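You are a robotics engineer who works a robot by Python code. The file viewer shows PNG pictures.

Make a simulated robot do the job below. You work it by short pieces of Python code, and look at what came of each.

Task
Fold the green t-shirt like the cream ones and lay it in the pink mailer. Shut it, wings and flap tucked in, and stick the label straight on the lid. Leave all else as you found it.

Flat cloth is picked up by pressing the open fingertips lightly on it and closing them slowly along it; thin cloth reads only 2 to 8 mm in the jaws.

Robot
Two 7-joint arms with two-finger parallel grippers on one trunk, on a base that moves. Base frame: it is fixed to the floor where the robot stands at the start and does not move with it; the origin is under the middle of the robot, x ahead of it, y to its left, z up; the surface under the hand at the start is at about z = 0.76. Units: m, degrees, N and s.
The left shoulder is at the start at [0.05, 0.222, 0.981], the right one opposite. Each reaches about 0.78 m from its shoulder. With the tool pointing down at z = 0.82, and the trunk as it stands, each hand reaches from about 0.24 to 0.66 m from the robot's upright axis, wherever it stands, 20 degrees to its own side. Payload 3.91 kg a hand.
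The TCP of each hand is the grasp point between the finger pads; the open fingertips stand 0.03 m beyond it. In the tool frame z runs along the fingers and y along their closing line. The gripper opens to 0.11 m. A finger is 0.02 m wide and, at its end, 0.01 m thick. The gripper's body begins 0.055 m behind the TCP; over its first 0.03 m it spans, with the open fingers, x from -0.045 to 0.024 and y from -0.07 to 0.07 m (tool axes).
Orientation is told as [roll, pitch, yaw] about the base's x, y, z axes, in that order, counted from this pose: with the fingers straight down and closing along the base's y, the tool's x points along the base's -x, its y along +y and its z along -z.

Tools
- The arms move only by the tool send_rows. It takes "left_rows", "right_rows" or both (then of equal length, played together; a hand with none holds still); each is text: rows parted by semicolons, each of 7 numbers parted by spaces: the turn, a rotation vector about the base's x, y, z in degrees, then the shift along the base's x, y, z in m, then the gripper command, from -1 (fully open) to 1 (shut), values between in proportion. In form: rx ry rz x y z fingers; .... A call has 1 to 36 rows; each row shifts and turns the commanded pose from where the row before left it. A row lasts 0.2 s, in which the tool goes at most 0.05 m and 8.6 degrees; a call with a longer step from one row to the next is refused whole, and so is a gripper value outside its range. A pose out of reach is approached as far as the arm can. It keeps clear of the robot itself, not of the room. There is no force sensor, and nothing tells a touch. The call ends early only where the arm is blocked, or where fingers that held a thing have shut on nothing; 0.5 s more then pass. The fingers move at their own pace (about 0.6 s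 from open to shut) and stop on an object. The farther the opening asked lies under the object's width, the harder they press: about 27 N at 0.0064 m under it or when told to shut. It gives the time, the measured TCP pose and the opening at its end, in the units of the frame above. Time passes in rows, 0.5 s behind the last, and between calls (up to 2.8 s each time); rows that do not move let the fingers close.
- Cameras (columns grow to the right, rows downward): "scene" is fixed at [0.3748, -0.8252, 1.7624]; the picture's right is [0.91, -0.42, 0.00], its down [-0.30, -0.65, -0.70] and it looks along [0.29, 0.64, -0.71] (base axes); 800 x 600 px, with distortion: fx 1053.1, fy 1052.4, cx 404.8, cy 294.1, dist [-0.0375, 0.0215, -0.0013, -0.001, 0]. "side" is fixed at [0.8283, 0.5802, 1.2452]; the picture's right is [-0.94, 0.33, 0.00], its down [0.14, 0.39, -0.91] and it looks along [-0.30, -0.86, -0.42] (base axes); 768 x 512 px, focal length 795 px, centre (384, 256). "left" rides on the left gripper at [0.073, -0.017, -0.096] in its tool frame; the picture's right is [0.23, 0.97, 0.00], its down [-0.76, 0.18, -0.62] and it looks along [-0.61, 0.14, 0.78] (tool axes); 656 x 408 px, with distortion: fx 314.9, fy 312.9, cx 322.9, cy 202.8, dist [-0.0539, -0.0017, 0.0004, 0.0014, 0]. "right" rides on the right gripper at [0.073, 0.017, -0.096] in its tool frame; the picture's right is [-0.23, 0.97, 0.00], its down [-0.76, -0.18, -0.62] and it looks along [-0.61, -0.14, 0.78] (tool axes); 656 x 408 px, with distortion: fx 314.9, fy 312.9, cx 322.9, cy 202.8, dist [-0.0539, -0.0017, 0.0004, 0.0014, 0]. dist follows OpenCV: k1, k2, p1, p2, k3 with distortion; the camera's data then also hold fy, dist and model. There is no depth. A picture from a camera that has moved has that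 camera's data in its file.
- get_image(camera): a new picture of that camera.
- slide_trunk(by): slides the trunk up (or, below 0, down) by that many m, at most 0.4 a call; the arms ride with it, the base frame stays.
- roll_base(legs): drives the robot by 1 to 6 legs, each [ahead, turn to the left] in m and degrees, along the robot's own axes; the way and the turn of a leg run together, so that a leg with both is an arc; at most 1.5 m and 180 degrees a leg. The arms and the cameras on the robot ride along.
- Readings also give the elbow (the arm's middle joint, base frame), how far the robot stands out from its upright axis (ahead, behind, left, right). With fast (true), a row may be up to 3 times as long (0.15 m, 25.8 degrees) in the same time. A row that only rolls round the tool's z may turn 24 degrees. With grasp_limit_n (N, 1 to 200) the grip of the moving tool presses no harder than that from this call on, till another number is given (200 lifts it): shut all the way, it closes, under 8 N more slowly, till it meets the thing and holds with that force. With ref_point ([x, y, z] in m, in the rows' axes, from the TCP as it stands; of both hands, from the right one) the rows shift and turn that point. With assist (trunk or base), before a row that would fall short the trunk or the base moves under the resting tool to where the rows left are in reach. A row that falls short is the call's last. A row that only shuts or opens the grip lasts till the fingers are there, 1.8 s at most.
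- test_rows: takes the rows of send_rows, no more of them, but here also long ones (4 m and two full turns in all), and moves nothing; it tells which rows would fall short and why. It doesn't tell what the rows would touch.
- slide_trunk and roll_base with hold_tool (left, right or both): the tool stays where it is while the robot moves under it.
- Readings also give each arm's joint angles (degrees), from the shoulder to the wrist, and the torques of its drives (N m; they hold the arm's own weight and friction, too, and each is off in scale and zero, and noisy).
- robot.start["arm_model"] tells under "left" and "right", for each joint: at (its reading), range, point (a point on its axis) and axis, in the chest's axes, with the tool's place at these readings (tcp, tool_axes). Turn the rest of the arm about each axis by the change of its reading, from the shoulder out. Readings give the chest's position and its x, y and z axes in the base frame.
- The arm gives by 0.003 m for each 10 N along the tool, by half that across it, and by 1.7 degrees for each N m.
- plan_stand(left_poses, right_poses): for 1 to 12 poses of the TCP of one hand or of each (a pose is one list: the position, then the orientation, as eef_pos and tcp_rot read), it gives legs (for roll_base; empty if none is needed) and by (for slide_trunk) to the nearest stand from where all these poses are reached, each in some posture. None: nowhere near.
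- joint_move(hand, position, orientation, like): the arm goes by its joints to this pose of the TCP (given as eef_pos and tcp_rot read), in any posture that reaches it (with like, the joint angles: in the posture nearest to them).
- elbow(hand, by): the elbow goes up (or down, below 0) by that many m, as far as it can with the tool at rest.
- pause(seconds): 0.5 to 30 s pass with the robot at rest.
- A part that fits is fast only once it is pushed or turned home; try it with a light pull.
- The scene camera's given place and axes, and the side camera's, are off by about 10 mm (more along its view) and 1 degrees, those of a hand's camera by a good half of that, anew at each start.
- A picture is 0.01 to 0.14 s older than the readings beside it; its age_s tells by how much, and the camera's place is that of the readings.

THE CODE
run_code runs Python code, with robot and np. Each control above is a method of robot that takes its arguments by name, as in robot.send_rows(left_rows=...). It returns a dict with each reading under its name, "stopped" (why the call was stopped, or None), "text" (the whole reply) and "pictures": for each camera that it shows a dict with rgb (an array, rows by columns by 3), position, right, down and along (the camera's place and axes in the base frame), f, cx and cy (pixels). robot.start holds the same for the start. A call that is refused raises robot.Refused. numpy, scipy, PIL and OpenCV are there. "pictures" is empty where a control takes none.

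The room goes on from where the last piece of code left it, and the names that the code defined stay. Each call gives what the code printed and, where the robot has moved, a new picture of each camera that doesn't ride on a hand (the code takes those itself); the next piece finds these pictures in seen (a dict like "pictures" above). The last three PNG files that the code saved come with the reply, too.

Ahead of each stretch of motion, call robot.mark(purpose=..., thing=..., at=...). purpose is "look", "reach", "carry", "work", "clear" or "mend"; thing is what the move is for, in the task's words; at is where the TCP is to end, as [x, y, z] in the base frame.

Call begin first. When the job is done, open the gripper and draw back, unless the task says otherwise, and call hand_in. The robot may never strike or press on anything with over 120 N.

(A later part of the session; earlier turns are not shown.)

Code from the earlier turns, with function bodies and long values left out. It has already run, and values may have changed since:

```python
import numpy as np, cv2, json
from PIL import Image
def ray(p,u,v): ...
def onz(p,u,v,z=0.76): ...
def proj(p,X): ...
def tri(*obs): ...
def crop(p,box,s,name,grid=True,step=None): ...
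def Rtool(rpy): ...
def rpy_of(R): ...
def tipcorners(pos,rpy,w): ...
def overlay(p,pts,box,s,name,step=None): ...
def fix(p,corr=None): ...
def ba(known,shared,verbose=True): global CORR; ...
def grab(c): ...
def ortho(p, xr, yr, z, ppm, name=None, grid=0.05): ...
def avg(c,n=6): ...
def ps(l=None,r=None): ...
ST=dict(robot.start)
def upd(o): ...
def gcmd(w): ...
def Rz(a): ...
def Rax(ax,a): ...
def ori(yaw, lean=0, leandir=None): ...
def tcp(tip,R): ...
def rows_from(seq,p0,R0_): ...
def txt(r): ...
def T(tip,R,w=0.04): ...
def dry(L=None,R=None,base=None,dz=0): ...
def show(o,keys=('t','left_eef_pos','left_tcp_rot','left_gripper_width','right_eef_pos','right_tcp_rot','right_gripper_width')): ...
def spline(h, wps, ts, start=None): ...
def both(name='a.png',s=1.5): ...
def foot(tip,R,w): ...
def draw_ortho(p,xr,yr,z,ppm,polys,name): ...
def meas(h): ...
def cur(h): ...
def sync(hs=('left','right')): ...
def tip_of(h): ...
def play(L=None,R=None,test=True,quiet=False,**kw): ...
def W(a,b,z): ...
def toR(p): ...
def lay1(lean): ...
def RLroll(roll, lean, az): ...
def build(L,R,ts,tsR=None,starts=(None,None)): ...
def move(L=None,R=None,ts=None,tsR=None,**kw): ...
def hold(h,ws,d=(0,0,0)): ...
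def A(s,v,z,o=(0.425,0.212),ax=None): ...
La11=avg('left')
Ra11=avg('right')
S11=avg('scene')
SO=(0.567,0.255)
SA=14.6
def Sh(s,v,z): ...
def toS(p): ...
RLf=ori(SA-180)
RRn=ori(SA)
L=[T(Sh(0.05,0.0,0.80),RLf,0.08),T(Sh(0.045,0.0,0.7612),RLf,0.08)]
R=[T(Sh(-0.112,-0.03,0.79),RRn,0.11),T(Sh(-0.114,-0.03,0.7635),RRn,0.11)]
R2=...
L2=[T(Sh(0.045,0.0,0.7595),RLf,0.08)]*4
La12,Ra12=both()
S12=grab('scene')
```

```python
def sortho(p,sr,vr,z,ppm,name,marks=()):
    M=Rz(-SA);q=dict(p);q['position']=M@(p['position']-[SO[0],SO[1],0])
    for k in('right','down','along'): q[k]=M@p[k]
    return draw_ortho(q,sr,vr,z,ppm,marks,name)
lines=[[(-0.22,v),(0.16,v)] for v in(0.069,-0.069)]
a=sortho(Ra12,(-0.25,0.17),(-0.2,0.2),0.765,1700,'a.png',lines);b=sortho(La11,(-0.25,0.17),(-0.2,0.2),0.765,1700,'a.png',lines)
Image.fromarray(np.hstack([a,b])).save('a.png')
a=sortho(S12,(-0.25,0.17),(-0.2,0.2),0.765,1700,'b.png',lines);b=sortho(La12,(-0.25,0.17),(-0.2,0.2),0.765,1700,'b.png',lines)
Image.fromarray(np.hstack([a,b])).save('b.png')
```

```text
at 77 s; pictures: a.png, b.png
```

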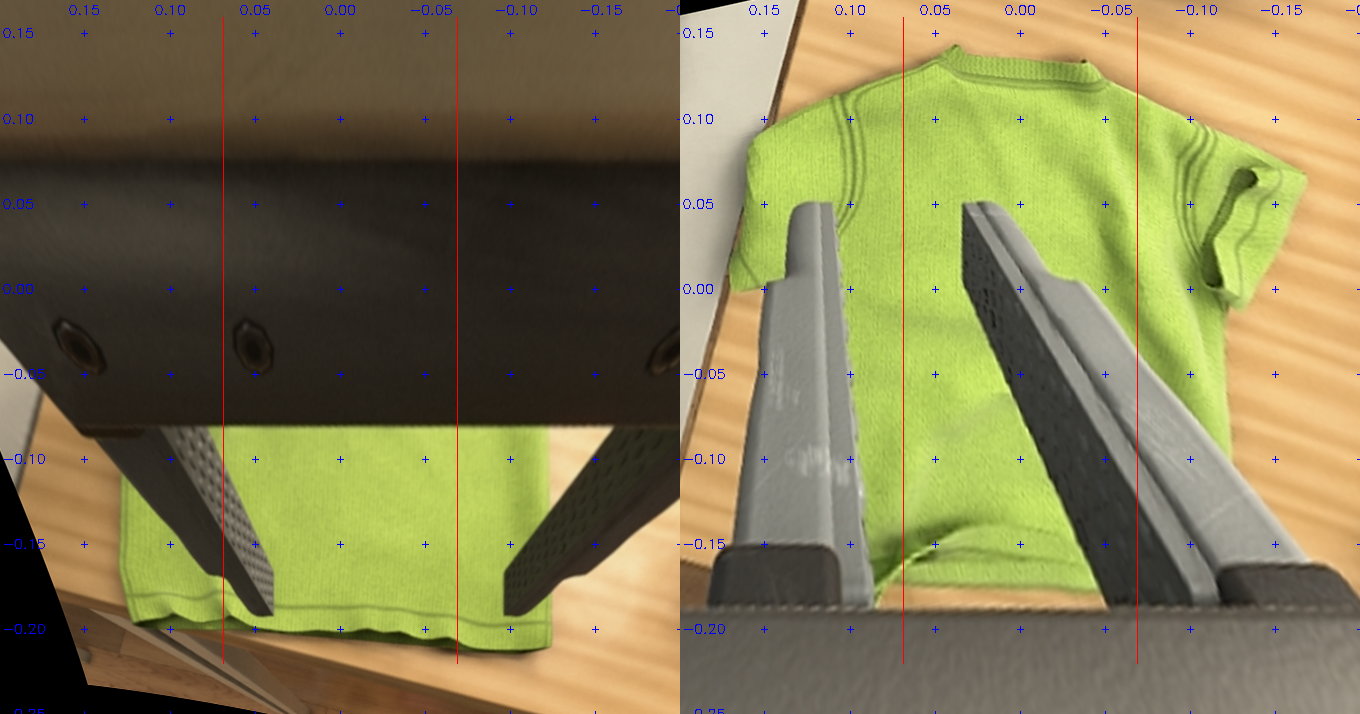

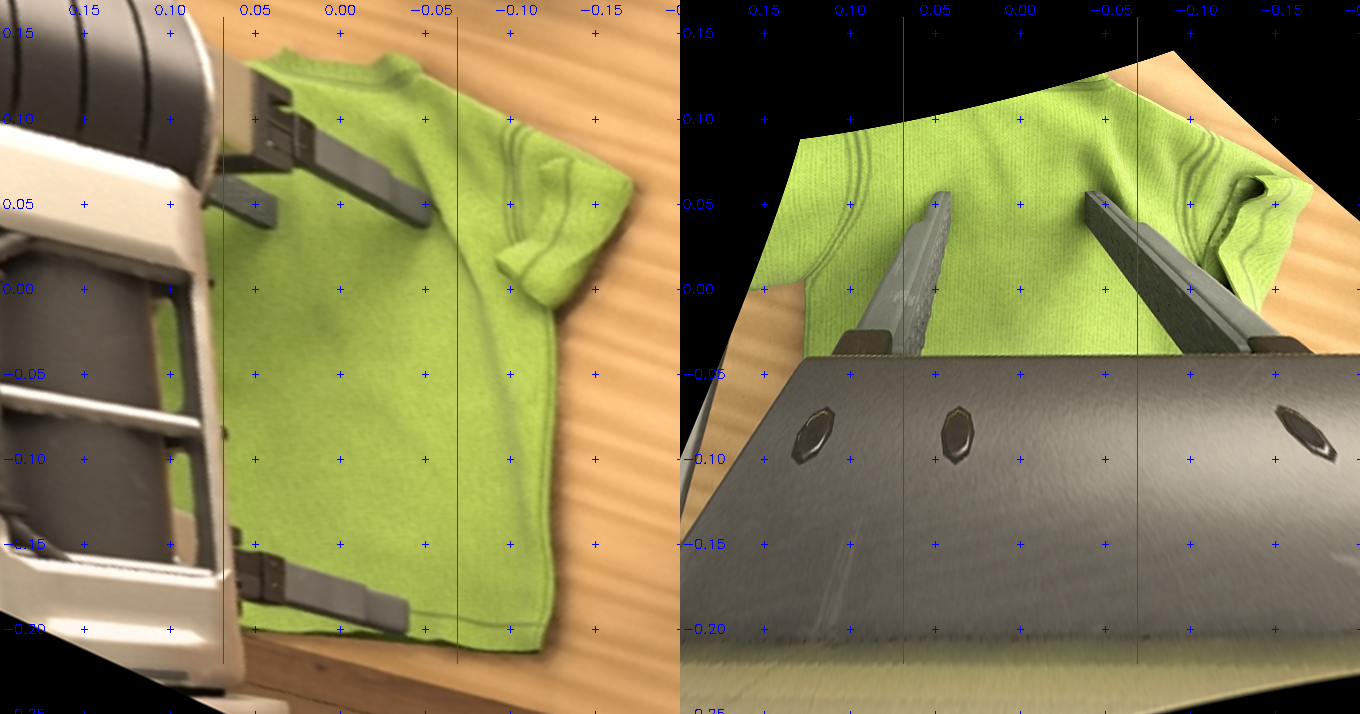

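```python
def oF(yaw,lean,side): return ori(yaw,lean,SA+90*side)   # fingertips tipped toward the given side
sF,sN=0.062,-0.165
Lre=[T(Sh(0.047,0.02,0.795),RLf,0.06),T(Sh(sF,0.1435,0.79),RLf,0.027),T(Sh(sF,0.1435,0.7615),RLf,0.027)]
Rre=[T(Sh(-0.19,0.02,0.81),RRn,0.07),T(Sh(sN,0.1125,0.785),RRn,0.025),T(Sh(sN,0.1125,0.760),RRn,0.025)]
for ll in(0,15,25):
    Lfo=[T(Sh(sF,0.075,0.812),oF(SA-180,ll/2,1),0),T(Sh(sF,0.02,0.774),oF(SA-180,ll,1),0),T(Sh(sF,-0.05,0.769),oF(SA-180,ll,1),0.02)]
    Rfo=[T(Sh(sN,0.08,0.787),oF(SA,12,1),0),T(Sh(sN,0.05,0.772),oF(SA,25,1),0),T(Sh(sN,0.0,0.77),oF(SA,25,1),0.02)]
    dry(Lre+Lfo,Rre+Rfo)
```

```text
every row is in reach
every row is in reach
left hand would fall short: row 6 (row 6: joint 2 at its end (1 is at the shoulder); short by 0.014 m and 0.0 degrees; the last pose is in reach with the trunk moved by -0.1 m; with assist the robot looks for a place from which the rows are in reach)
at 77 s; pictures: scene, side
```

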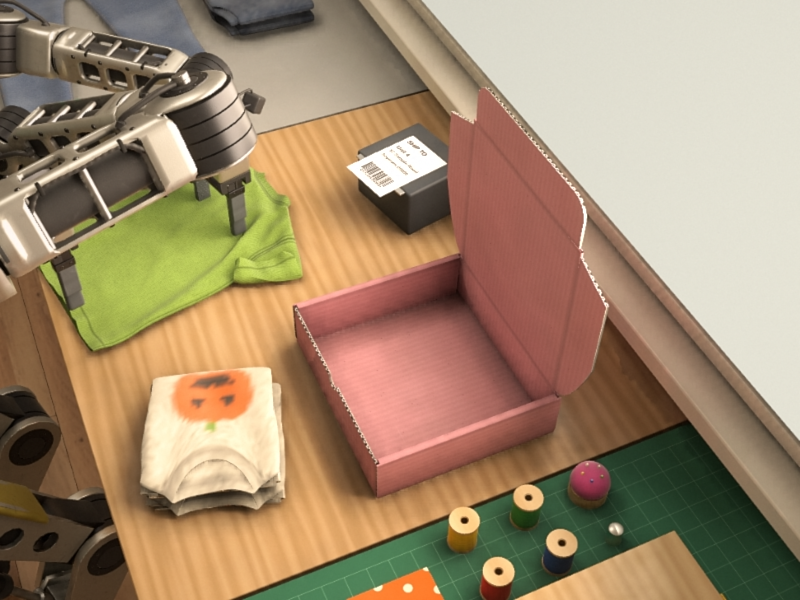

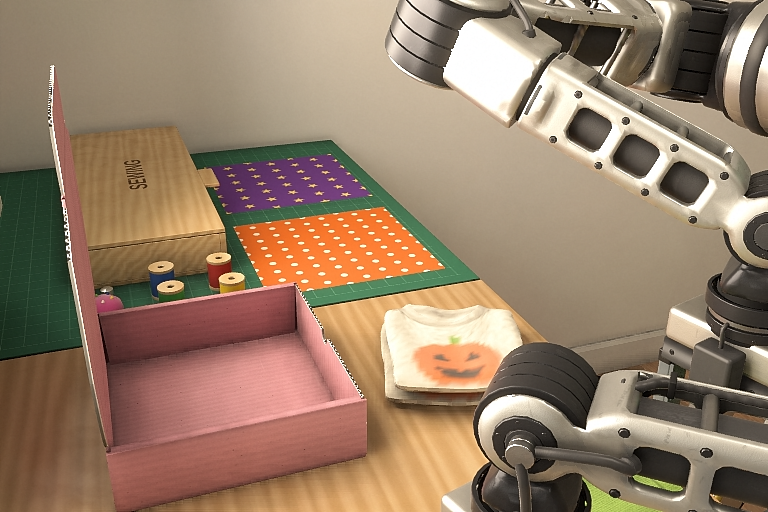

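```python
robot.mark(purpose='reach',thing='green t-shirt left side',at=Lre[-1][0].tolist())
o=move(Lre,Rre,[3,8,12])
La13,Ra13=both()
```

```text
left tip [0.5919 0.4101 0.7639] err mm [1.  0.6 2.4] deg [ 0.1 -0.2  0. ] w 0.027 q [66.5, 29.5, -75.5, 78.9, 69.5, -88.3, -134.1]
right tip [0.3792 0.3223 0.7623] err mm [0.3 0.  2.3] deg [0.1 0.1 0.1] w 0.0252 q [90.3, -13.8, -113.0, 92.2, -90.5, 66.9, -72.8]
t 79.7 stopped None chest z 1.1011
at 80 s; pictures: scene, side, a.png
```

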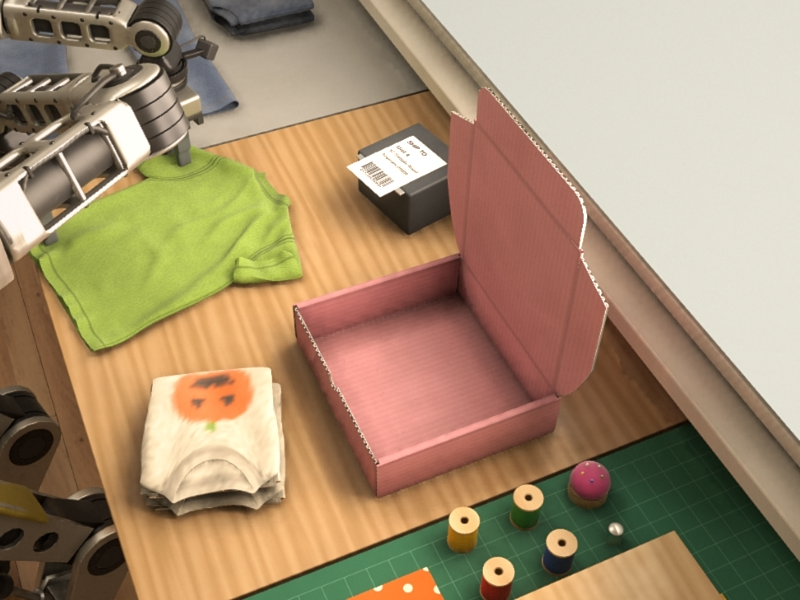

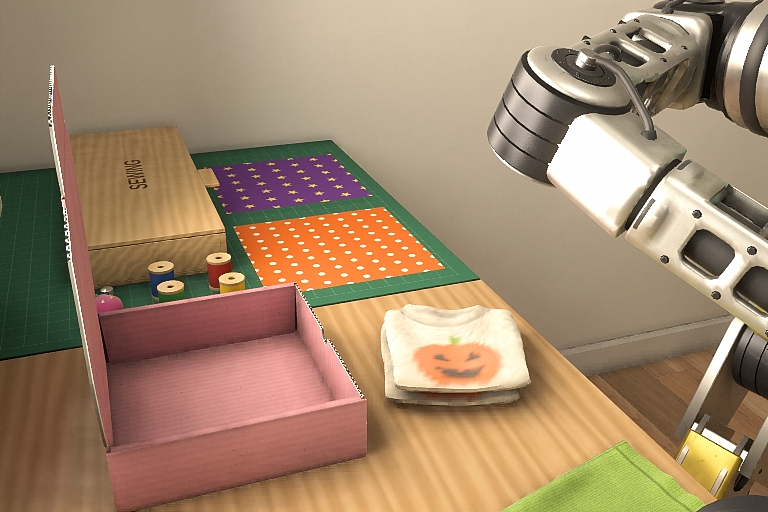

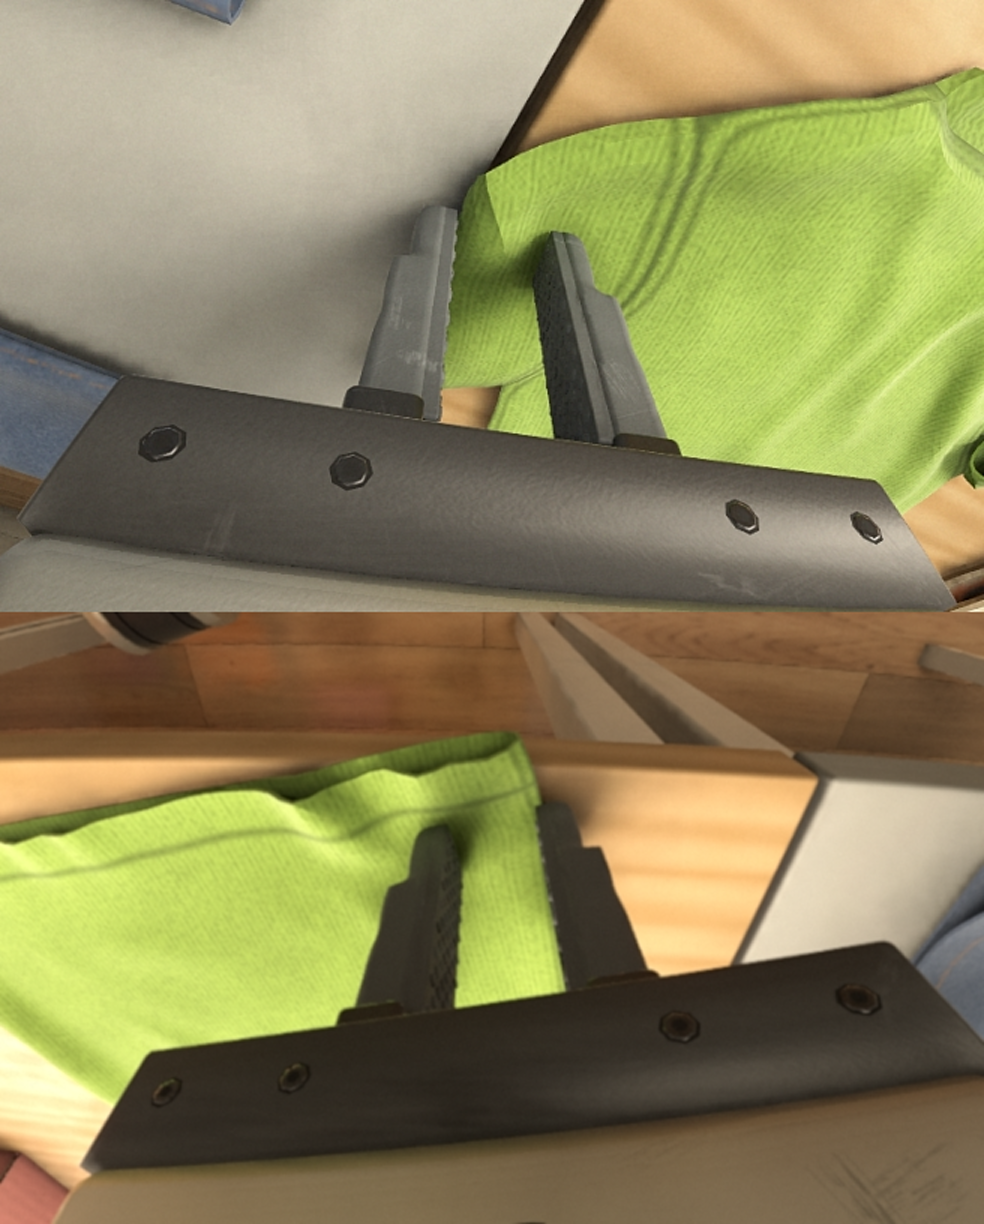

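```python
vdir=Rz(SA)@np.array([0,1.,0]);sdir=Rz(SA)@np.array([1.,0,0])
def pinch(h,w0,inward,wend=0.004,n=5,dz=-0.0005):
    p,R=cur(h);ws=list(np.linspace(w0,0.0121,n)[1:]);out=[]
    for w in ws: out.append((p+np.array(inward)*(w0-w)/2+[0,0,dz],R,w))
    q=p+np.array(inward)*(w0-wend)/2+[0,0,dz]
    return out+[(q,R,0),(q,R,0)]
o=play(pinch('left',0.027,-vdir),pinch('right',0.025,-vdir),test=False)
La13,Ra13=both()
```

```text
left tip [0.595  0.3995 0.7641] err mm [1.2 1.1 3.1] deg [ 0.  -0.1  0.3] w 0.0041 q [66.6, 27.8, -75.6, 78.3, 69.2, -88.6, -132.8]
right tip [0.381  0.3135 0.7624] err mm [-0.5  1.3  2.9] deg [ 0.3  0.2 -0. ] w 0.0014 q [90.8, -12.1, -113.2, 94.6, -91.1, 66.3, -72.1]
t 81.0 stopped None chest z 1.101
at 81 s; pictures: scene, side, a.png
```

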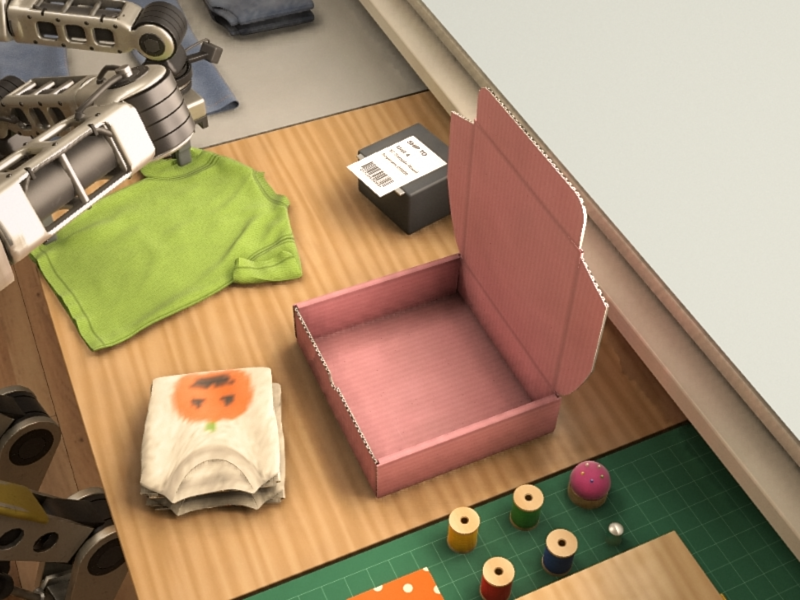

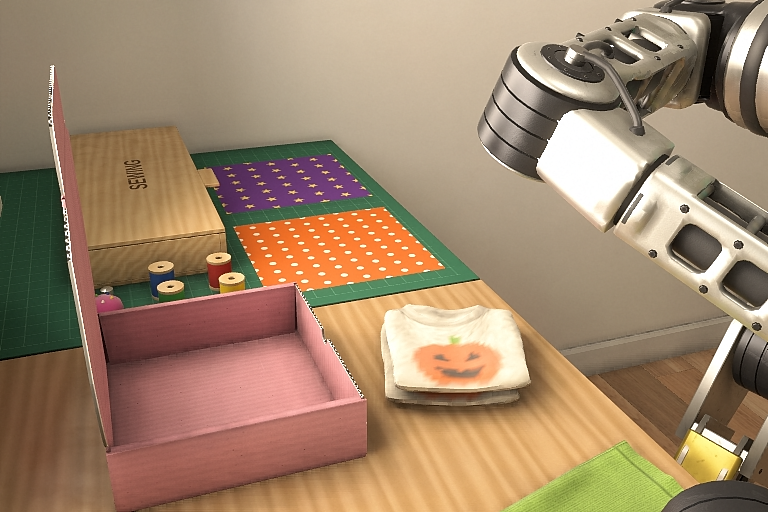

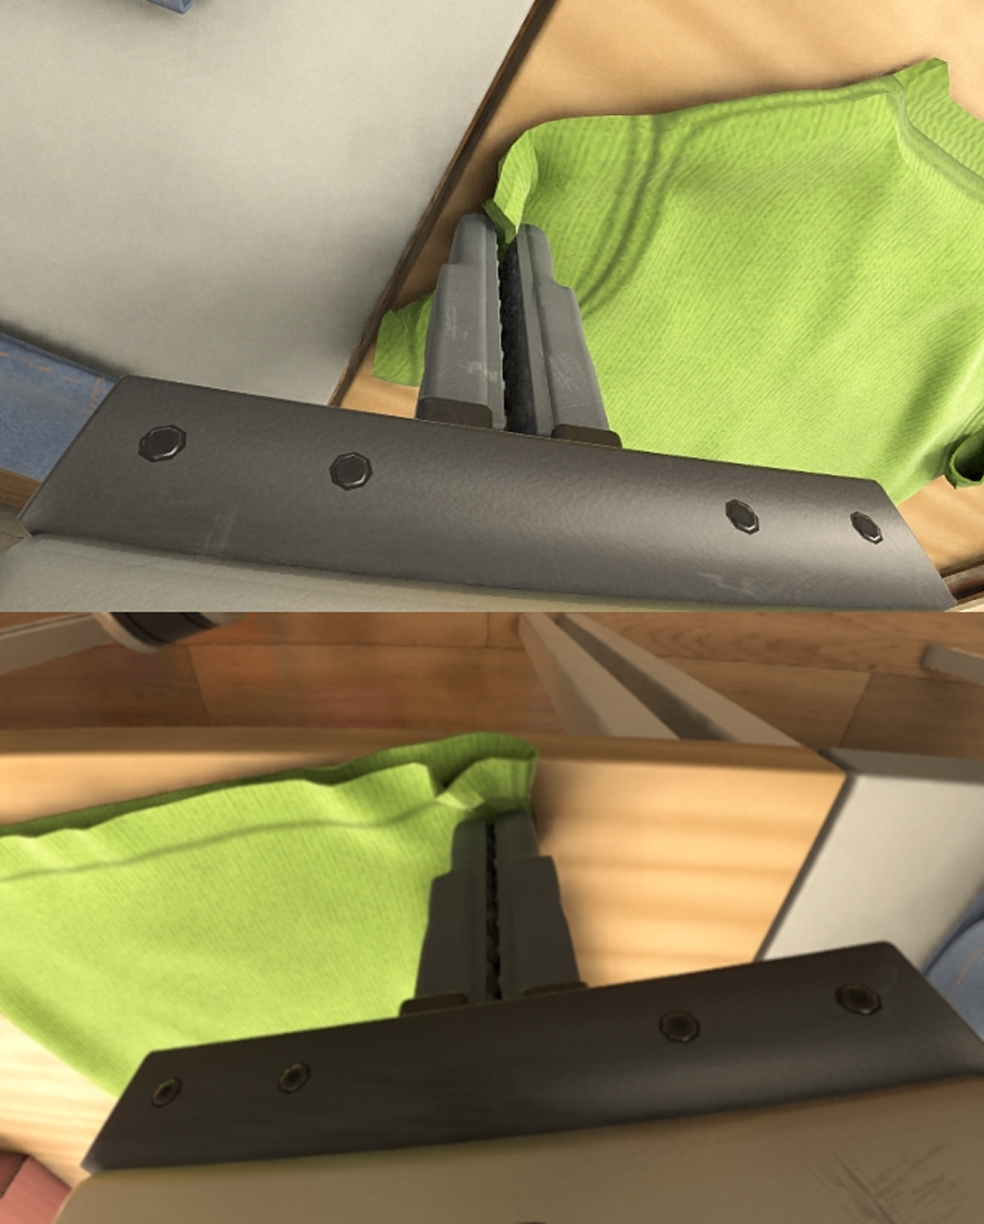

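```python
Ra13=avg('right');crop(Ra13,(260,65,400,200),8,'a.png',step=10);print(robot.get_image(camera='right').keys(), ST['right_gripper_width'])
```

```text
dict_keys(['stopped', 'text', 'taken', 'pictures']) 0.0014
at 81 s; pictures: a.png
```

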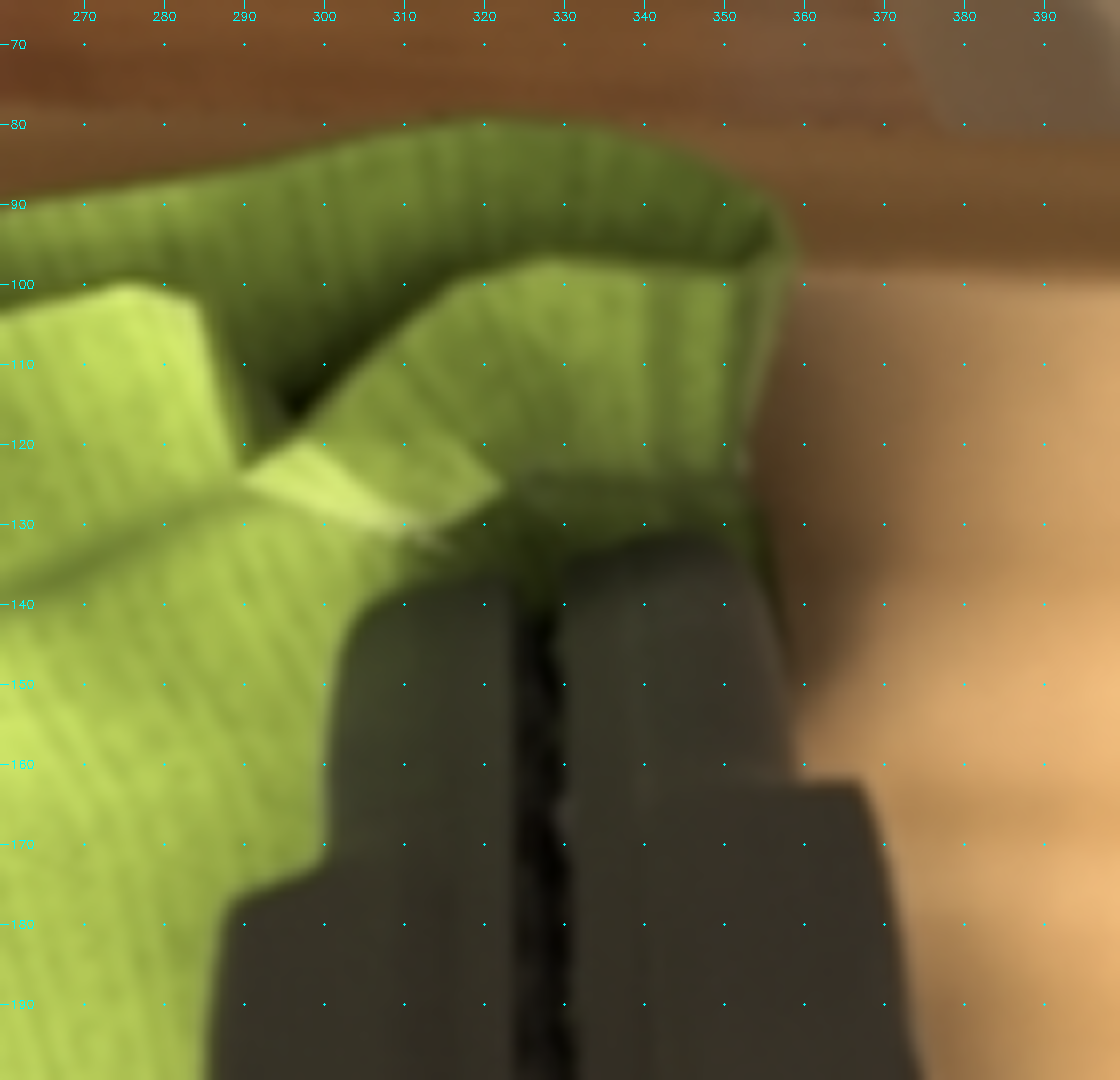

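```python
robot.mark(purpose='mend',thing='green t-shirt left side (missed pinch)',at=tcp(Sh(-0.158,0.103,0.762),RRn).tolist())
o=move(None,[T(Sh(sN,0.104,0.767),RRn,0.015),T(Sh(-0.158,0.104,0.780),RRn,0.034)],[2,5])
Ra14=avg('right');Image.fromarray(cv2.resize(Ra14['rgb'],None,fx=1.5,fy=1.5)).save('a.png');sortho(Ra14,(-0.22,-0.08),(0.02,0.16),0.765,6000,'b.png');
```

```text
right tip [0.3875 0.316  0.7814] err mm [-0.3 -0.   1.4] deg [0.4 0.2 0.1] w 0.0343 q [92.6, -11.1, -111.0, 94.9, -89.1, 68.0, -73.6]
t 82.5 stopped None chest z 1.101
at 83 s; pictures: scene, side, a.png, b.png
```

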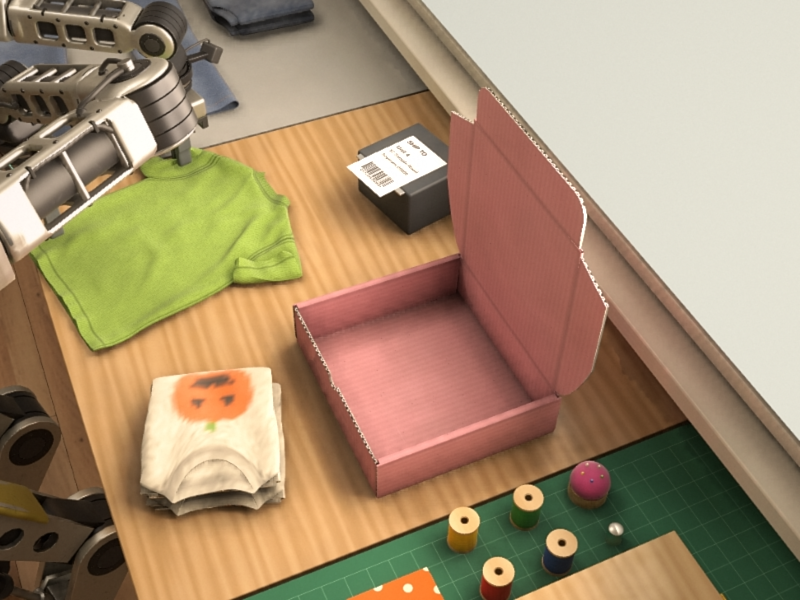

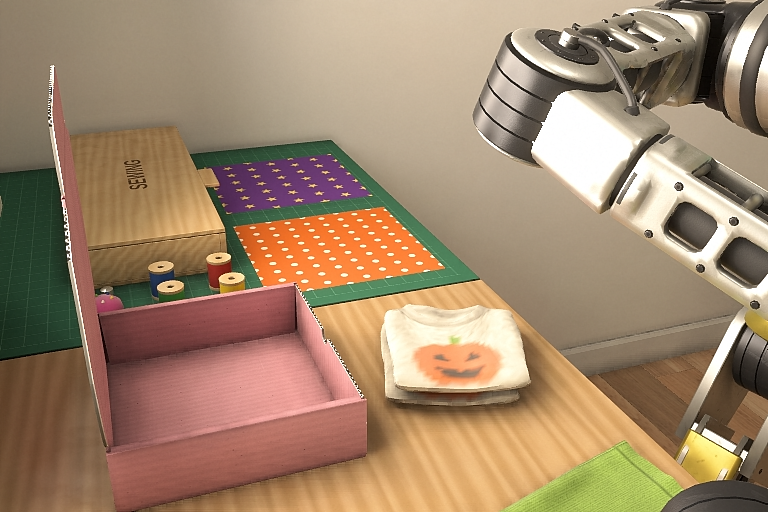

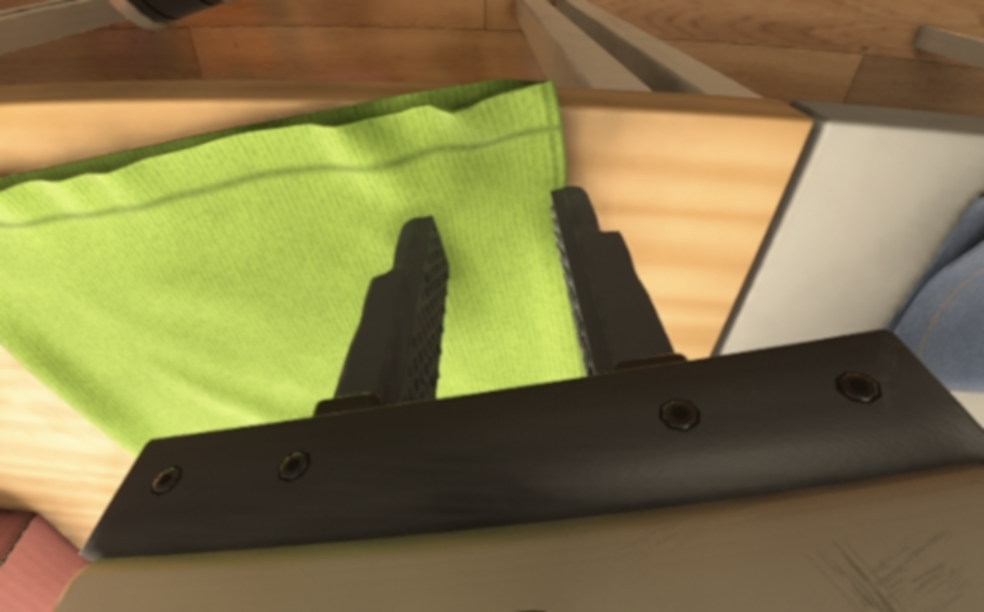

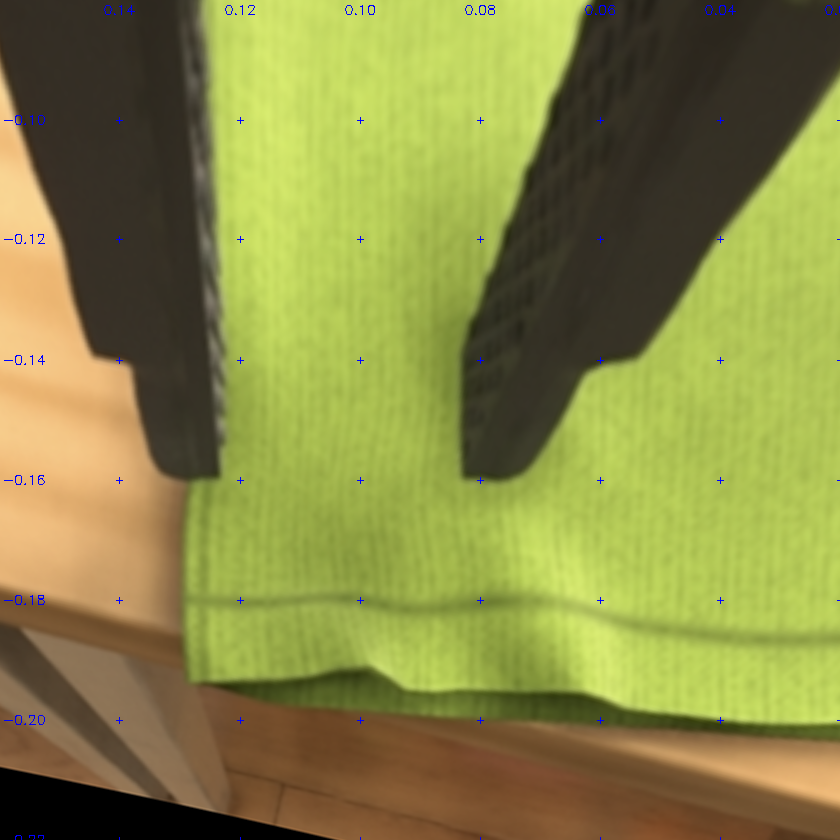

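```python
sN=-0.160
o=move(None,[T(Sh(sN,0.1085,0.768),RRn,0.030),T(Sh(sN,0.1085,0.7585),RRn,0.030)],[2,5])
o=play(None,hold('right',[0.0265,0.023,0.0195,0.016,0.0121,0]),test=False)
Ra14=avg('right');crop(Ra14,(240,55,420,220),6,'a.png',step=10)
```

```text
right tip [0.3847 0.32   0.7622] err mm [-0.   0.1  3.7] deg [0.4 0.1 0.1] w 0.0304 q [90.3, -12.7, -113.0, 92.6, -90.8, 66.6, -73.4]
t 83.7 stopped None chest z 1.1011
right tip [0.3851 0.3198 0.7623] err mm [ 0.4 -0.1  3.8] deg [ 0.4  0.1 -0.1] w 0.0039 q [90.4, -12.6, -113.0, 92.7, -90.8, 66.6, -73.3]
t 90.9 stopped None chest z 1.101
at 91 s; pictures: scene, side, a.png
```

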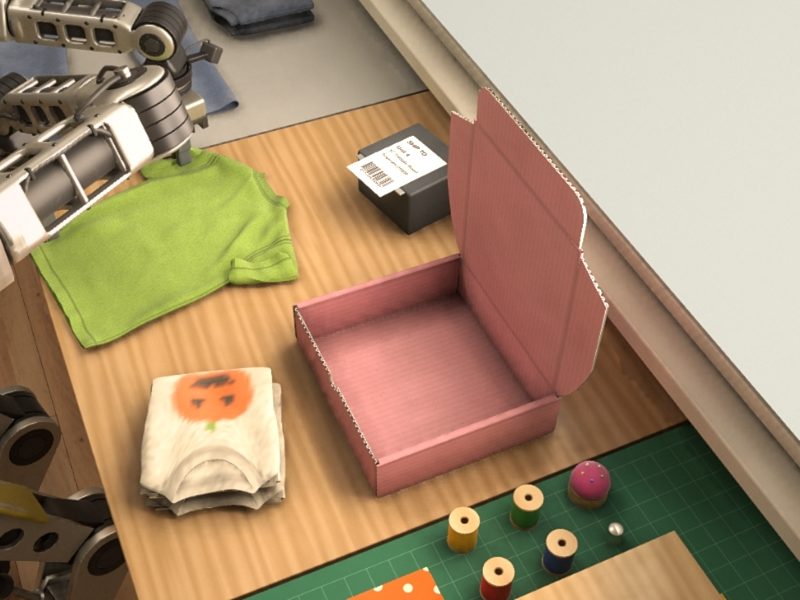

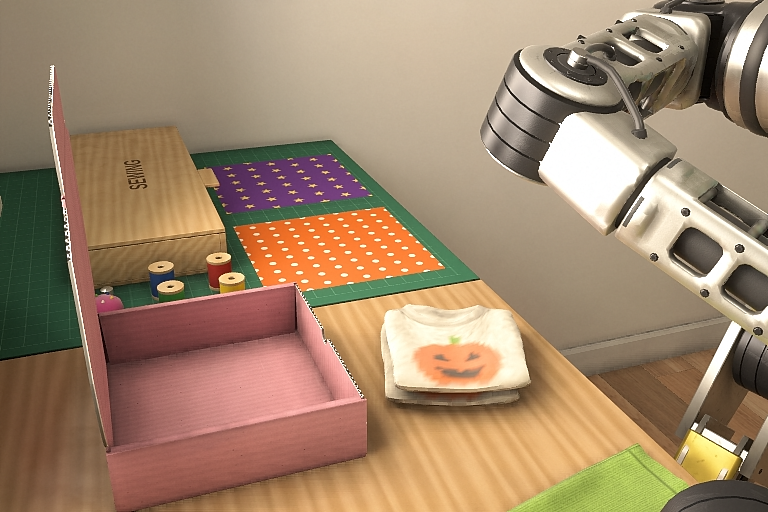

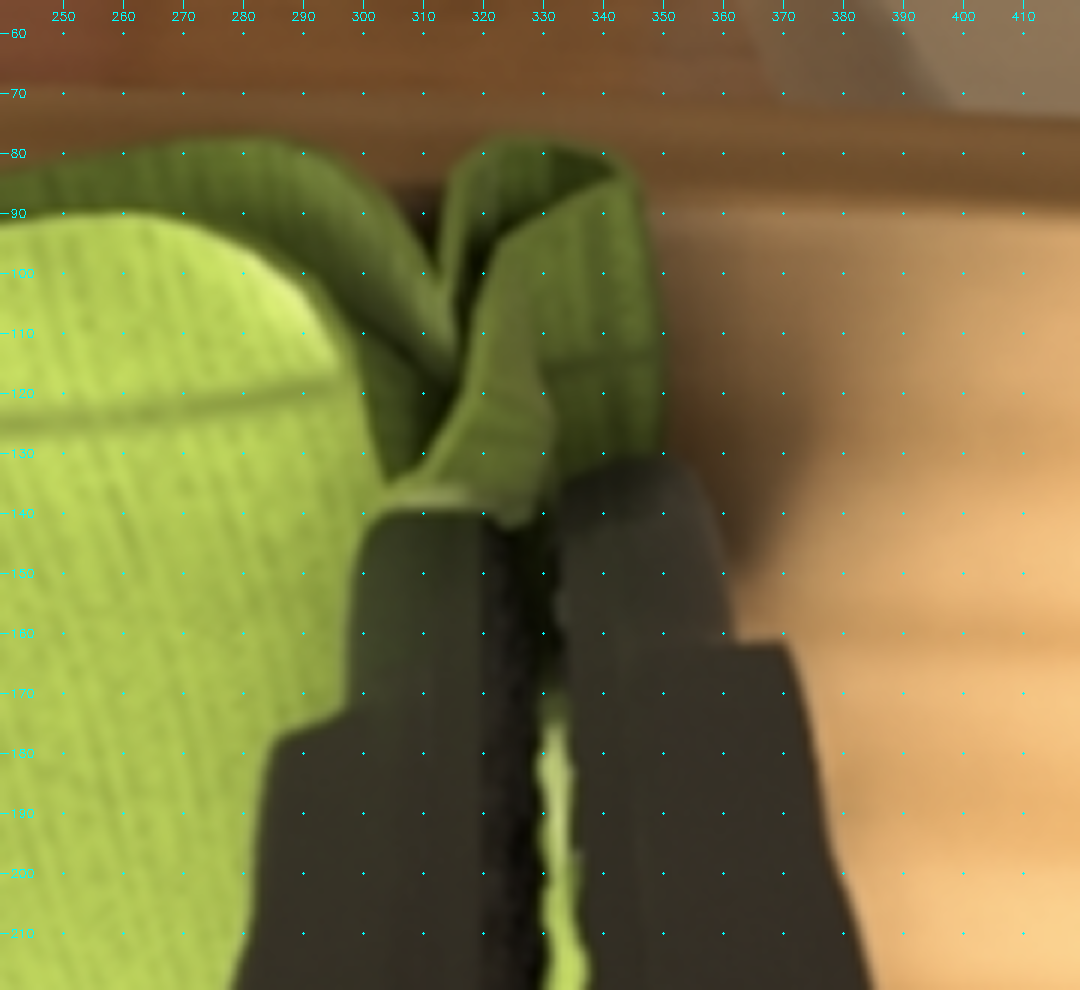

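```python
S14=avg('scene');sortho(S14,(-0.25,0.17),(-0.2,0.2),0.765,2200,'a.png',lines)
print(toS(tip_of('left')),toS(tip_of('right')))
```

```text
[0.0635 0.1325 0.7642] [-0.1596  0.1085  0.7623]
at 91 s; pictures: a.png
```

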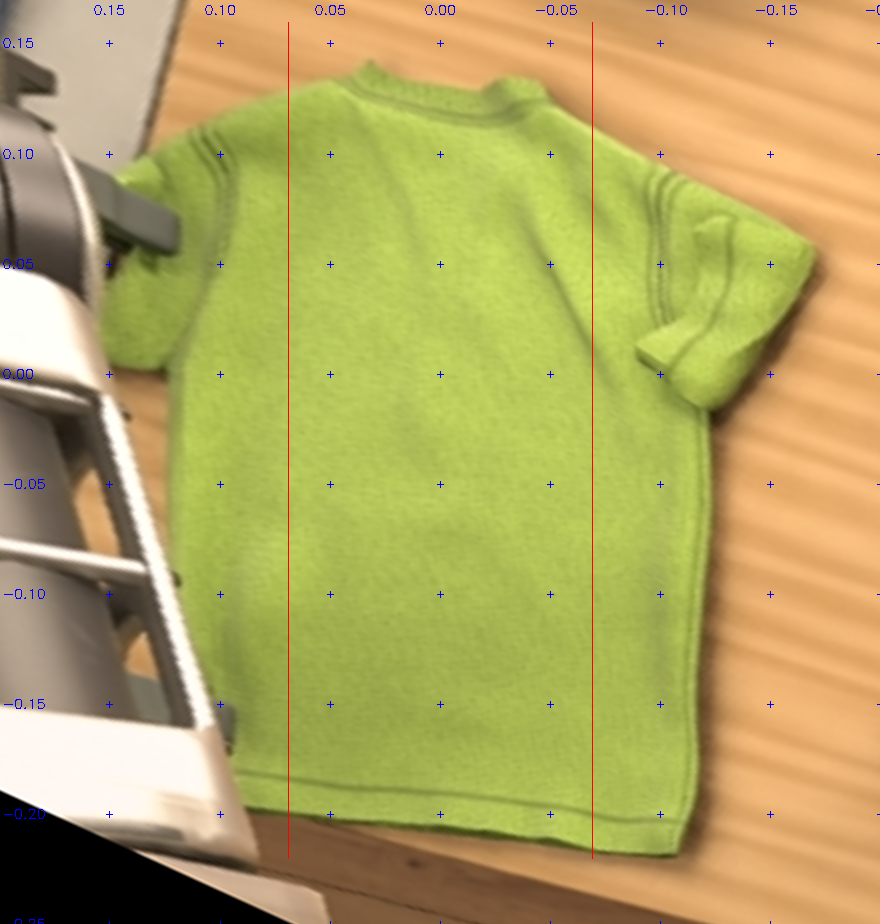

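```python
Lfo=[T(Sh(sF,0.118,0.788),oF(SA-180,2,1),0),T(Sh(sF,0.078,0.812),oF(SA-180,7,1),0),T(Sh(sF,0.04,0.80),oF(SA-180,12,1),0),T(Sh(sF,0.020,0.776),oF(SA-180,15,1),0)]
Rfo=[T(Sh(sN,0.103,0.776),oF(SA,4,1),0),T(Sh(sN,0.087,0.786),oF(SA,13,1),0),T(Sh(sN,0.071,0.783),oF(SA,23,1),0),T(Sh(sN,0.060,0.774),oF(SA,30,1),0)]
robot.mark(purpose='work',thing='green t-shirt (fold left side in)',at=Lfo[-1][0].tolist())
o=move(Lfo,Rfo,[3,6,9,12])
La15,Ra15=both();S15=avg('scene');sortho(S15,(-0.25,0.17),(-0.2,0.2),0.765,2200,'b.png',lines);
```

```text
left tip [0.6227 0.29   0.7766] err mm [ 0.7 -0.1  0.6] deg [ 0.2 -0.3  0.3] w 0.0039 q [72.4, 0.6, -83.2, 59.0, 63.1, -98.9, -123.3]
right tip [0.3971 0.2721 0.7745] err mm [ 0.2 -0.7  0.4] deg [ 0.1  0.2 -0.1] w 0.0036 q [86.4, 18.1, -116.0, 120.2, -120.6, 40.4, -64.7]
t 93.8 stopped None chest z 1.1014
at 94 s; pictures: scene, side, a.png, b.png
```

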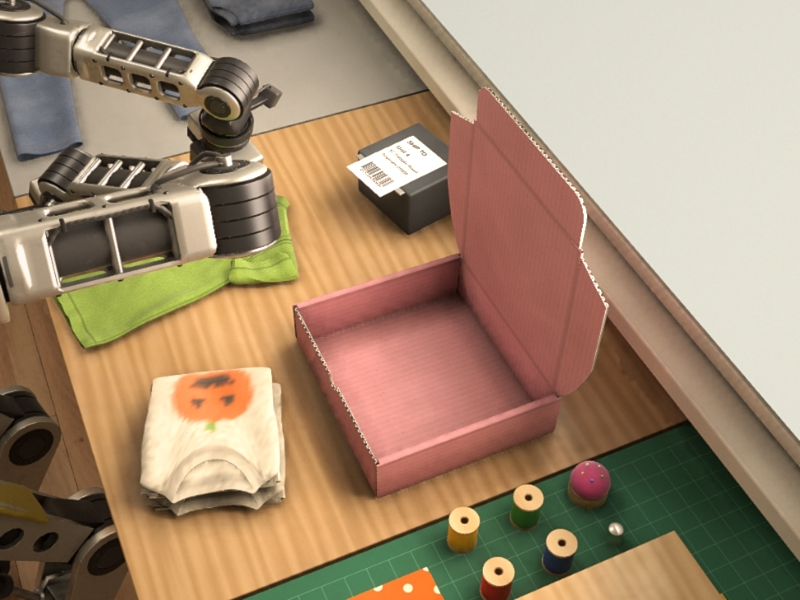

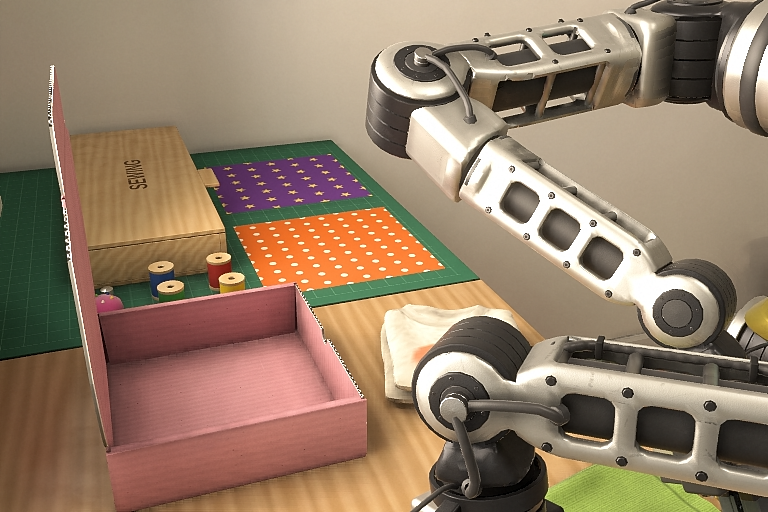

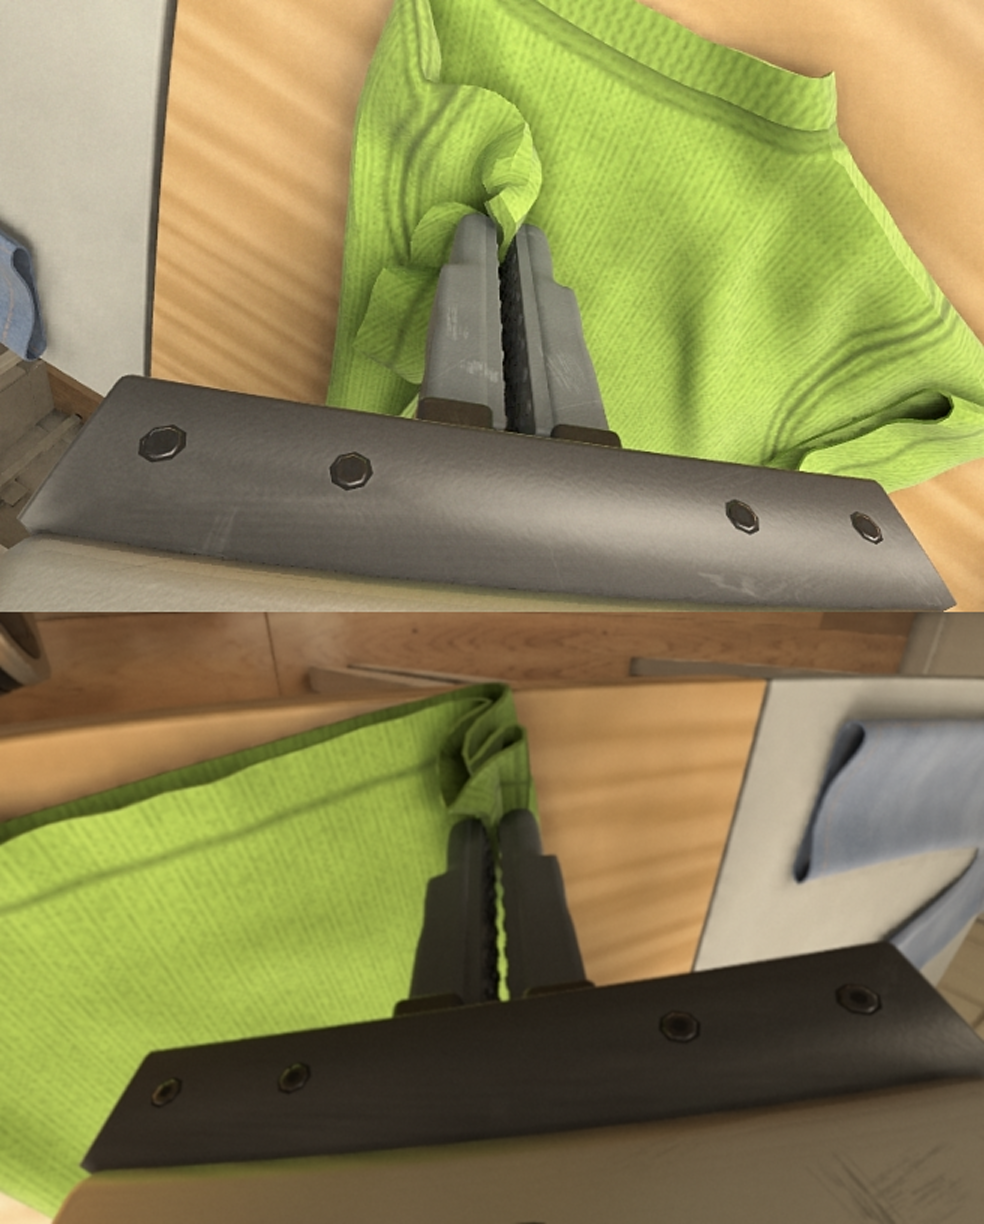

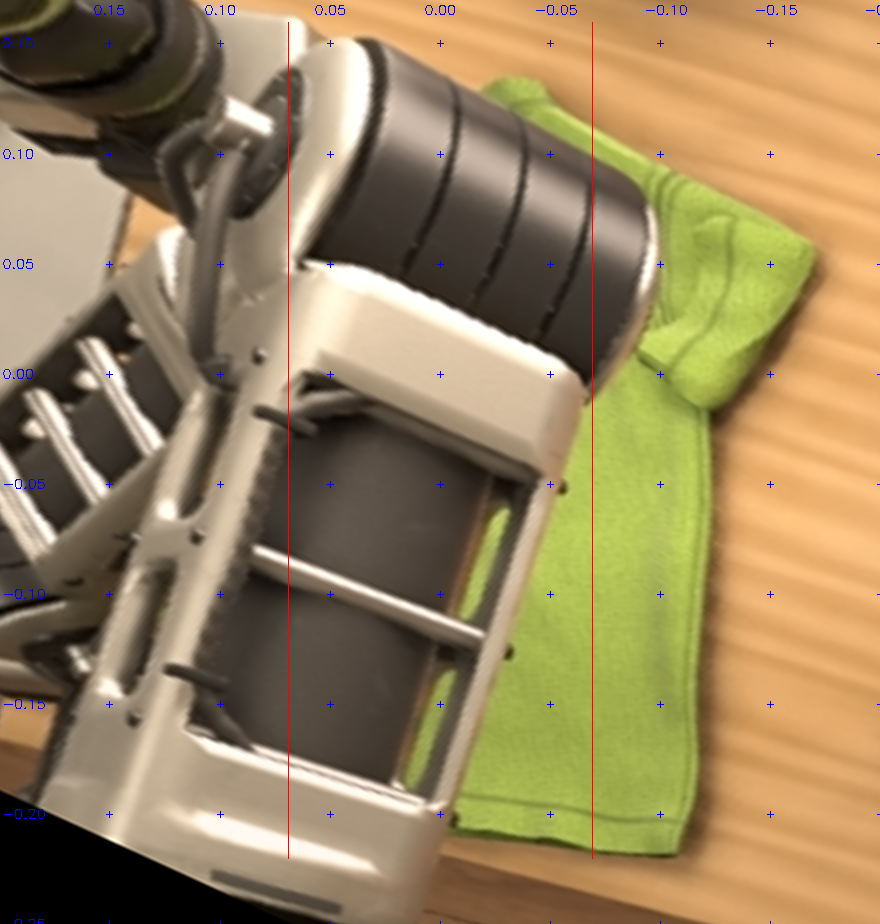

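```python
La15=avg('left');Ra15=avg('right')
sortho(La15,(-0.04,0.16),(-0.06,0.12),0.768,4500,'a.png',lines);sortho(Ra15,(-0.23,-0.08),(-0.03,0.13),0.768,5000,'b.png',lines);
```

```text
at 94 s; pictures: a.png, b.png
```

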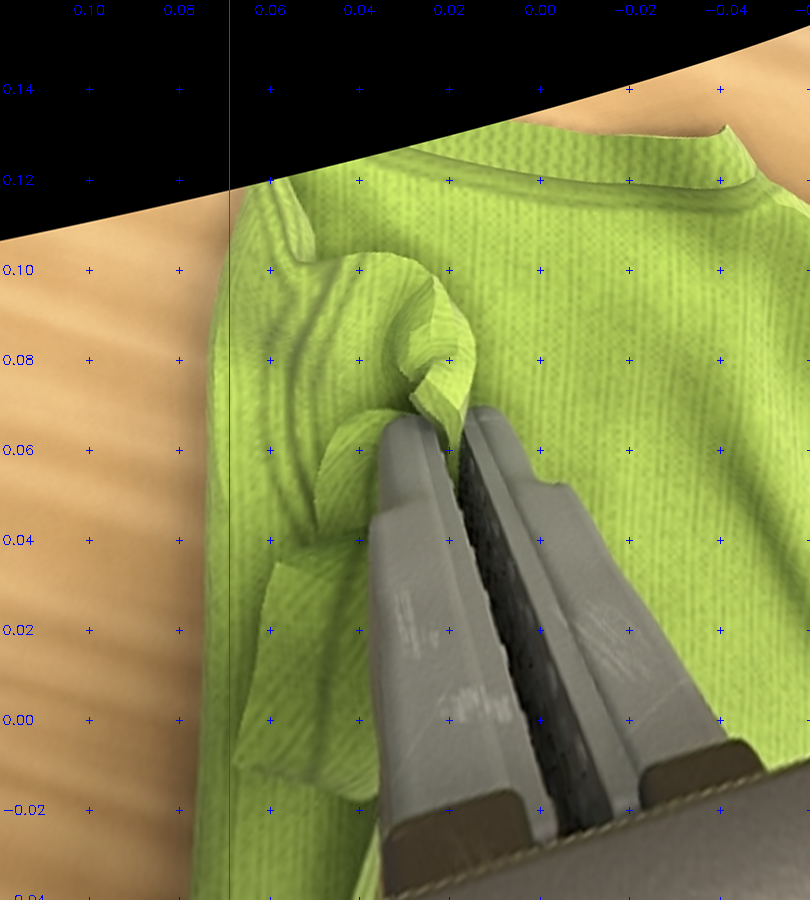

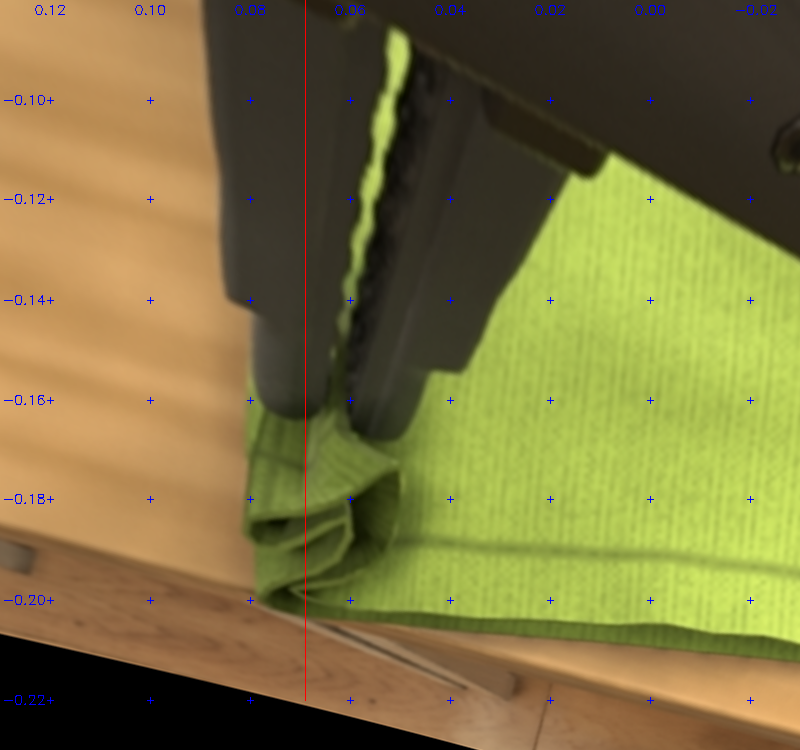

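```python
L=[T(Sh(sF,0.008,0.775),oF(SA-180,3,1),0.022),T(Sh(sF,-0.012,0.771),RLf,0.025),T(Sh(sF,-0.05,0.769),RLf,0.025),T(Sh(sF,-0.056,0.785),RLf,0.025),T(Sh(0.055,-0.02,0.835),RLf,0.025)]
R=[T(Sh(sN,0.047,0.775),oF(SA,6,1),0.022),T(Sh(sN,0.030,0.771),RRn,0.025),T(Sh(sN,0.000,0.7685),RRn,0.025),T(Sh(sN,-0.006,0.785),RRn,0.025),T(Sh(sN,0.01,0.835),RRn,0.025)]
o=move(L,R,[4,7,11,13,17])
La16,Ra16=both()
a=sortho(Ra16,(-0.23,0.16),(-0.18,0.12),0.768,2200,'b.png',lines);b=sortho(La16,(-0.23,0.16),(-0.18,0.12),0.768,2200,'b.png',lines)
Image.fromarray(np.hstack([a,b])).save('b.png')
```

```text
left tip [0.6264 0.2501 0.8361] err mm [1.1 0.5 1.1] deg [0.2 0.1 0.3] w 0.0248 q [74.6, 5.0, -74.5, 68.5, 70.3, -97.3, -120.7]
right tip [0.4094 0.2248 0.836 ] err mm [-0.2  0.4  1. ] deg [ 0.2 -0.  -0.1] w 0.0247 q [103.8, 6.3, -110.3, 116.7, -85.7, 67.1, -71.7]
t 97.7 stopped None chest z 1.1014
at 98 s; pictures: scene, side, a.png, b.png
```

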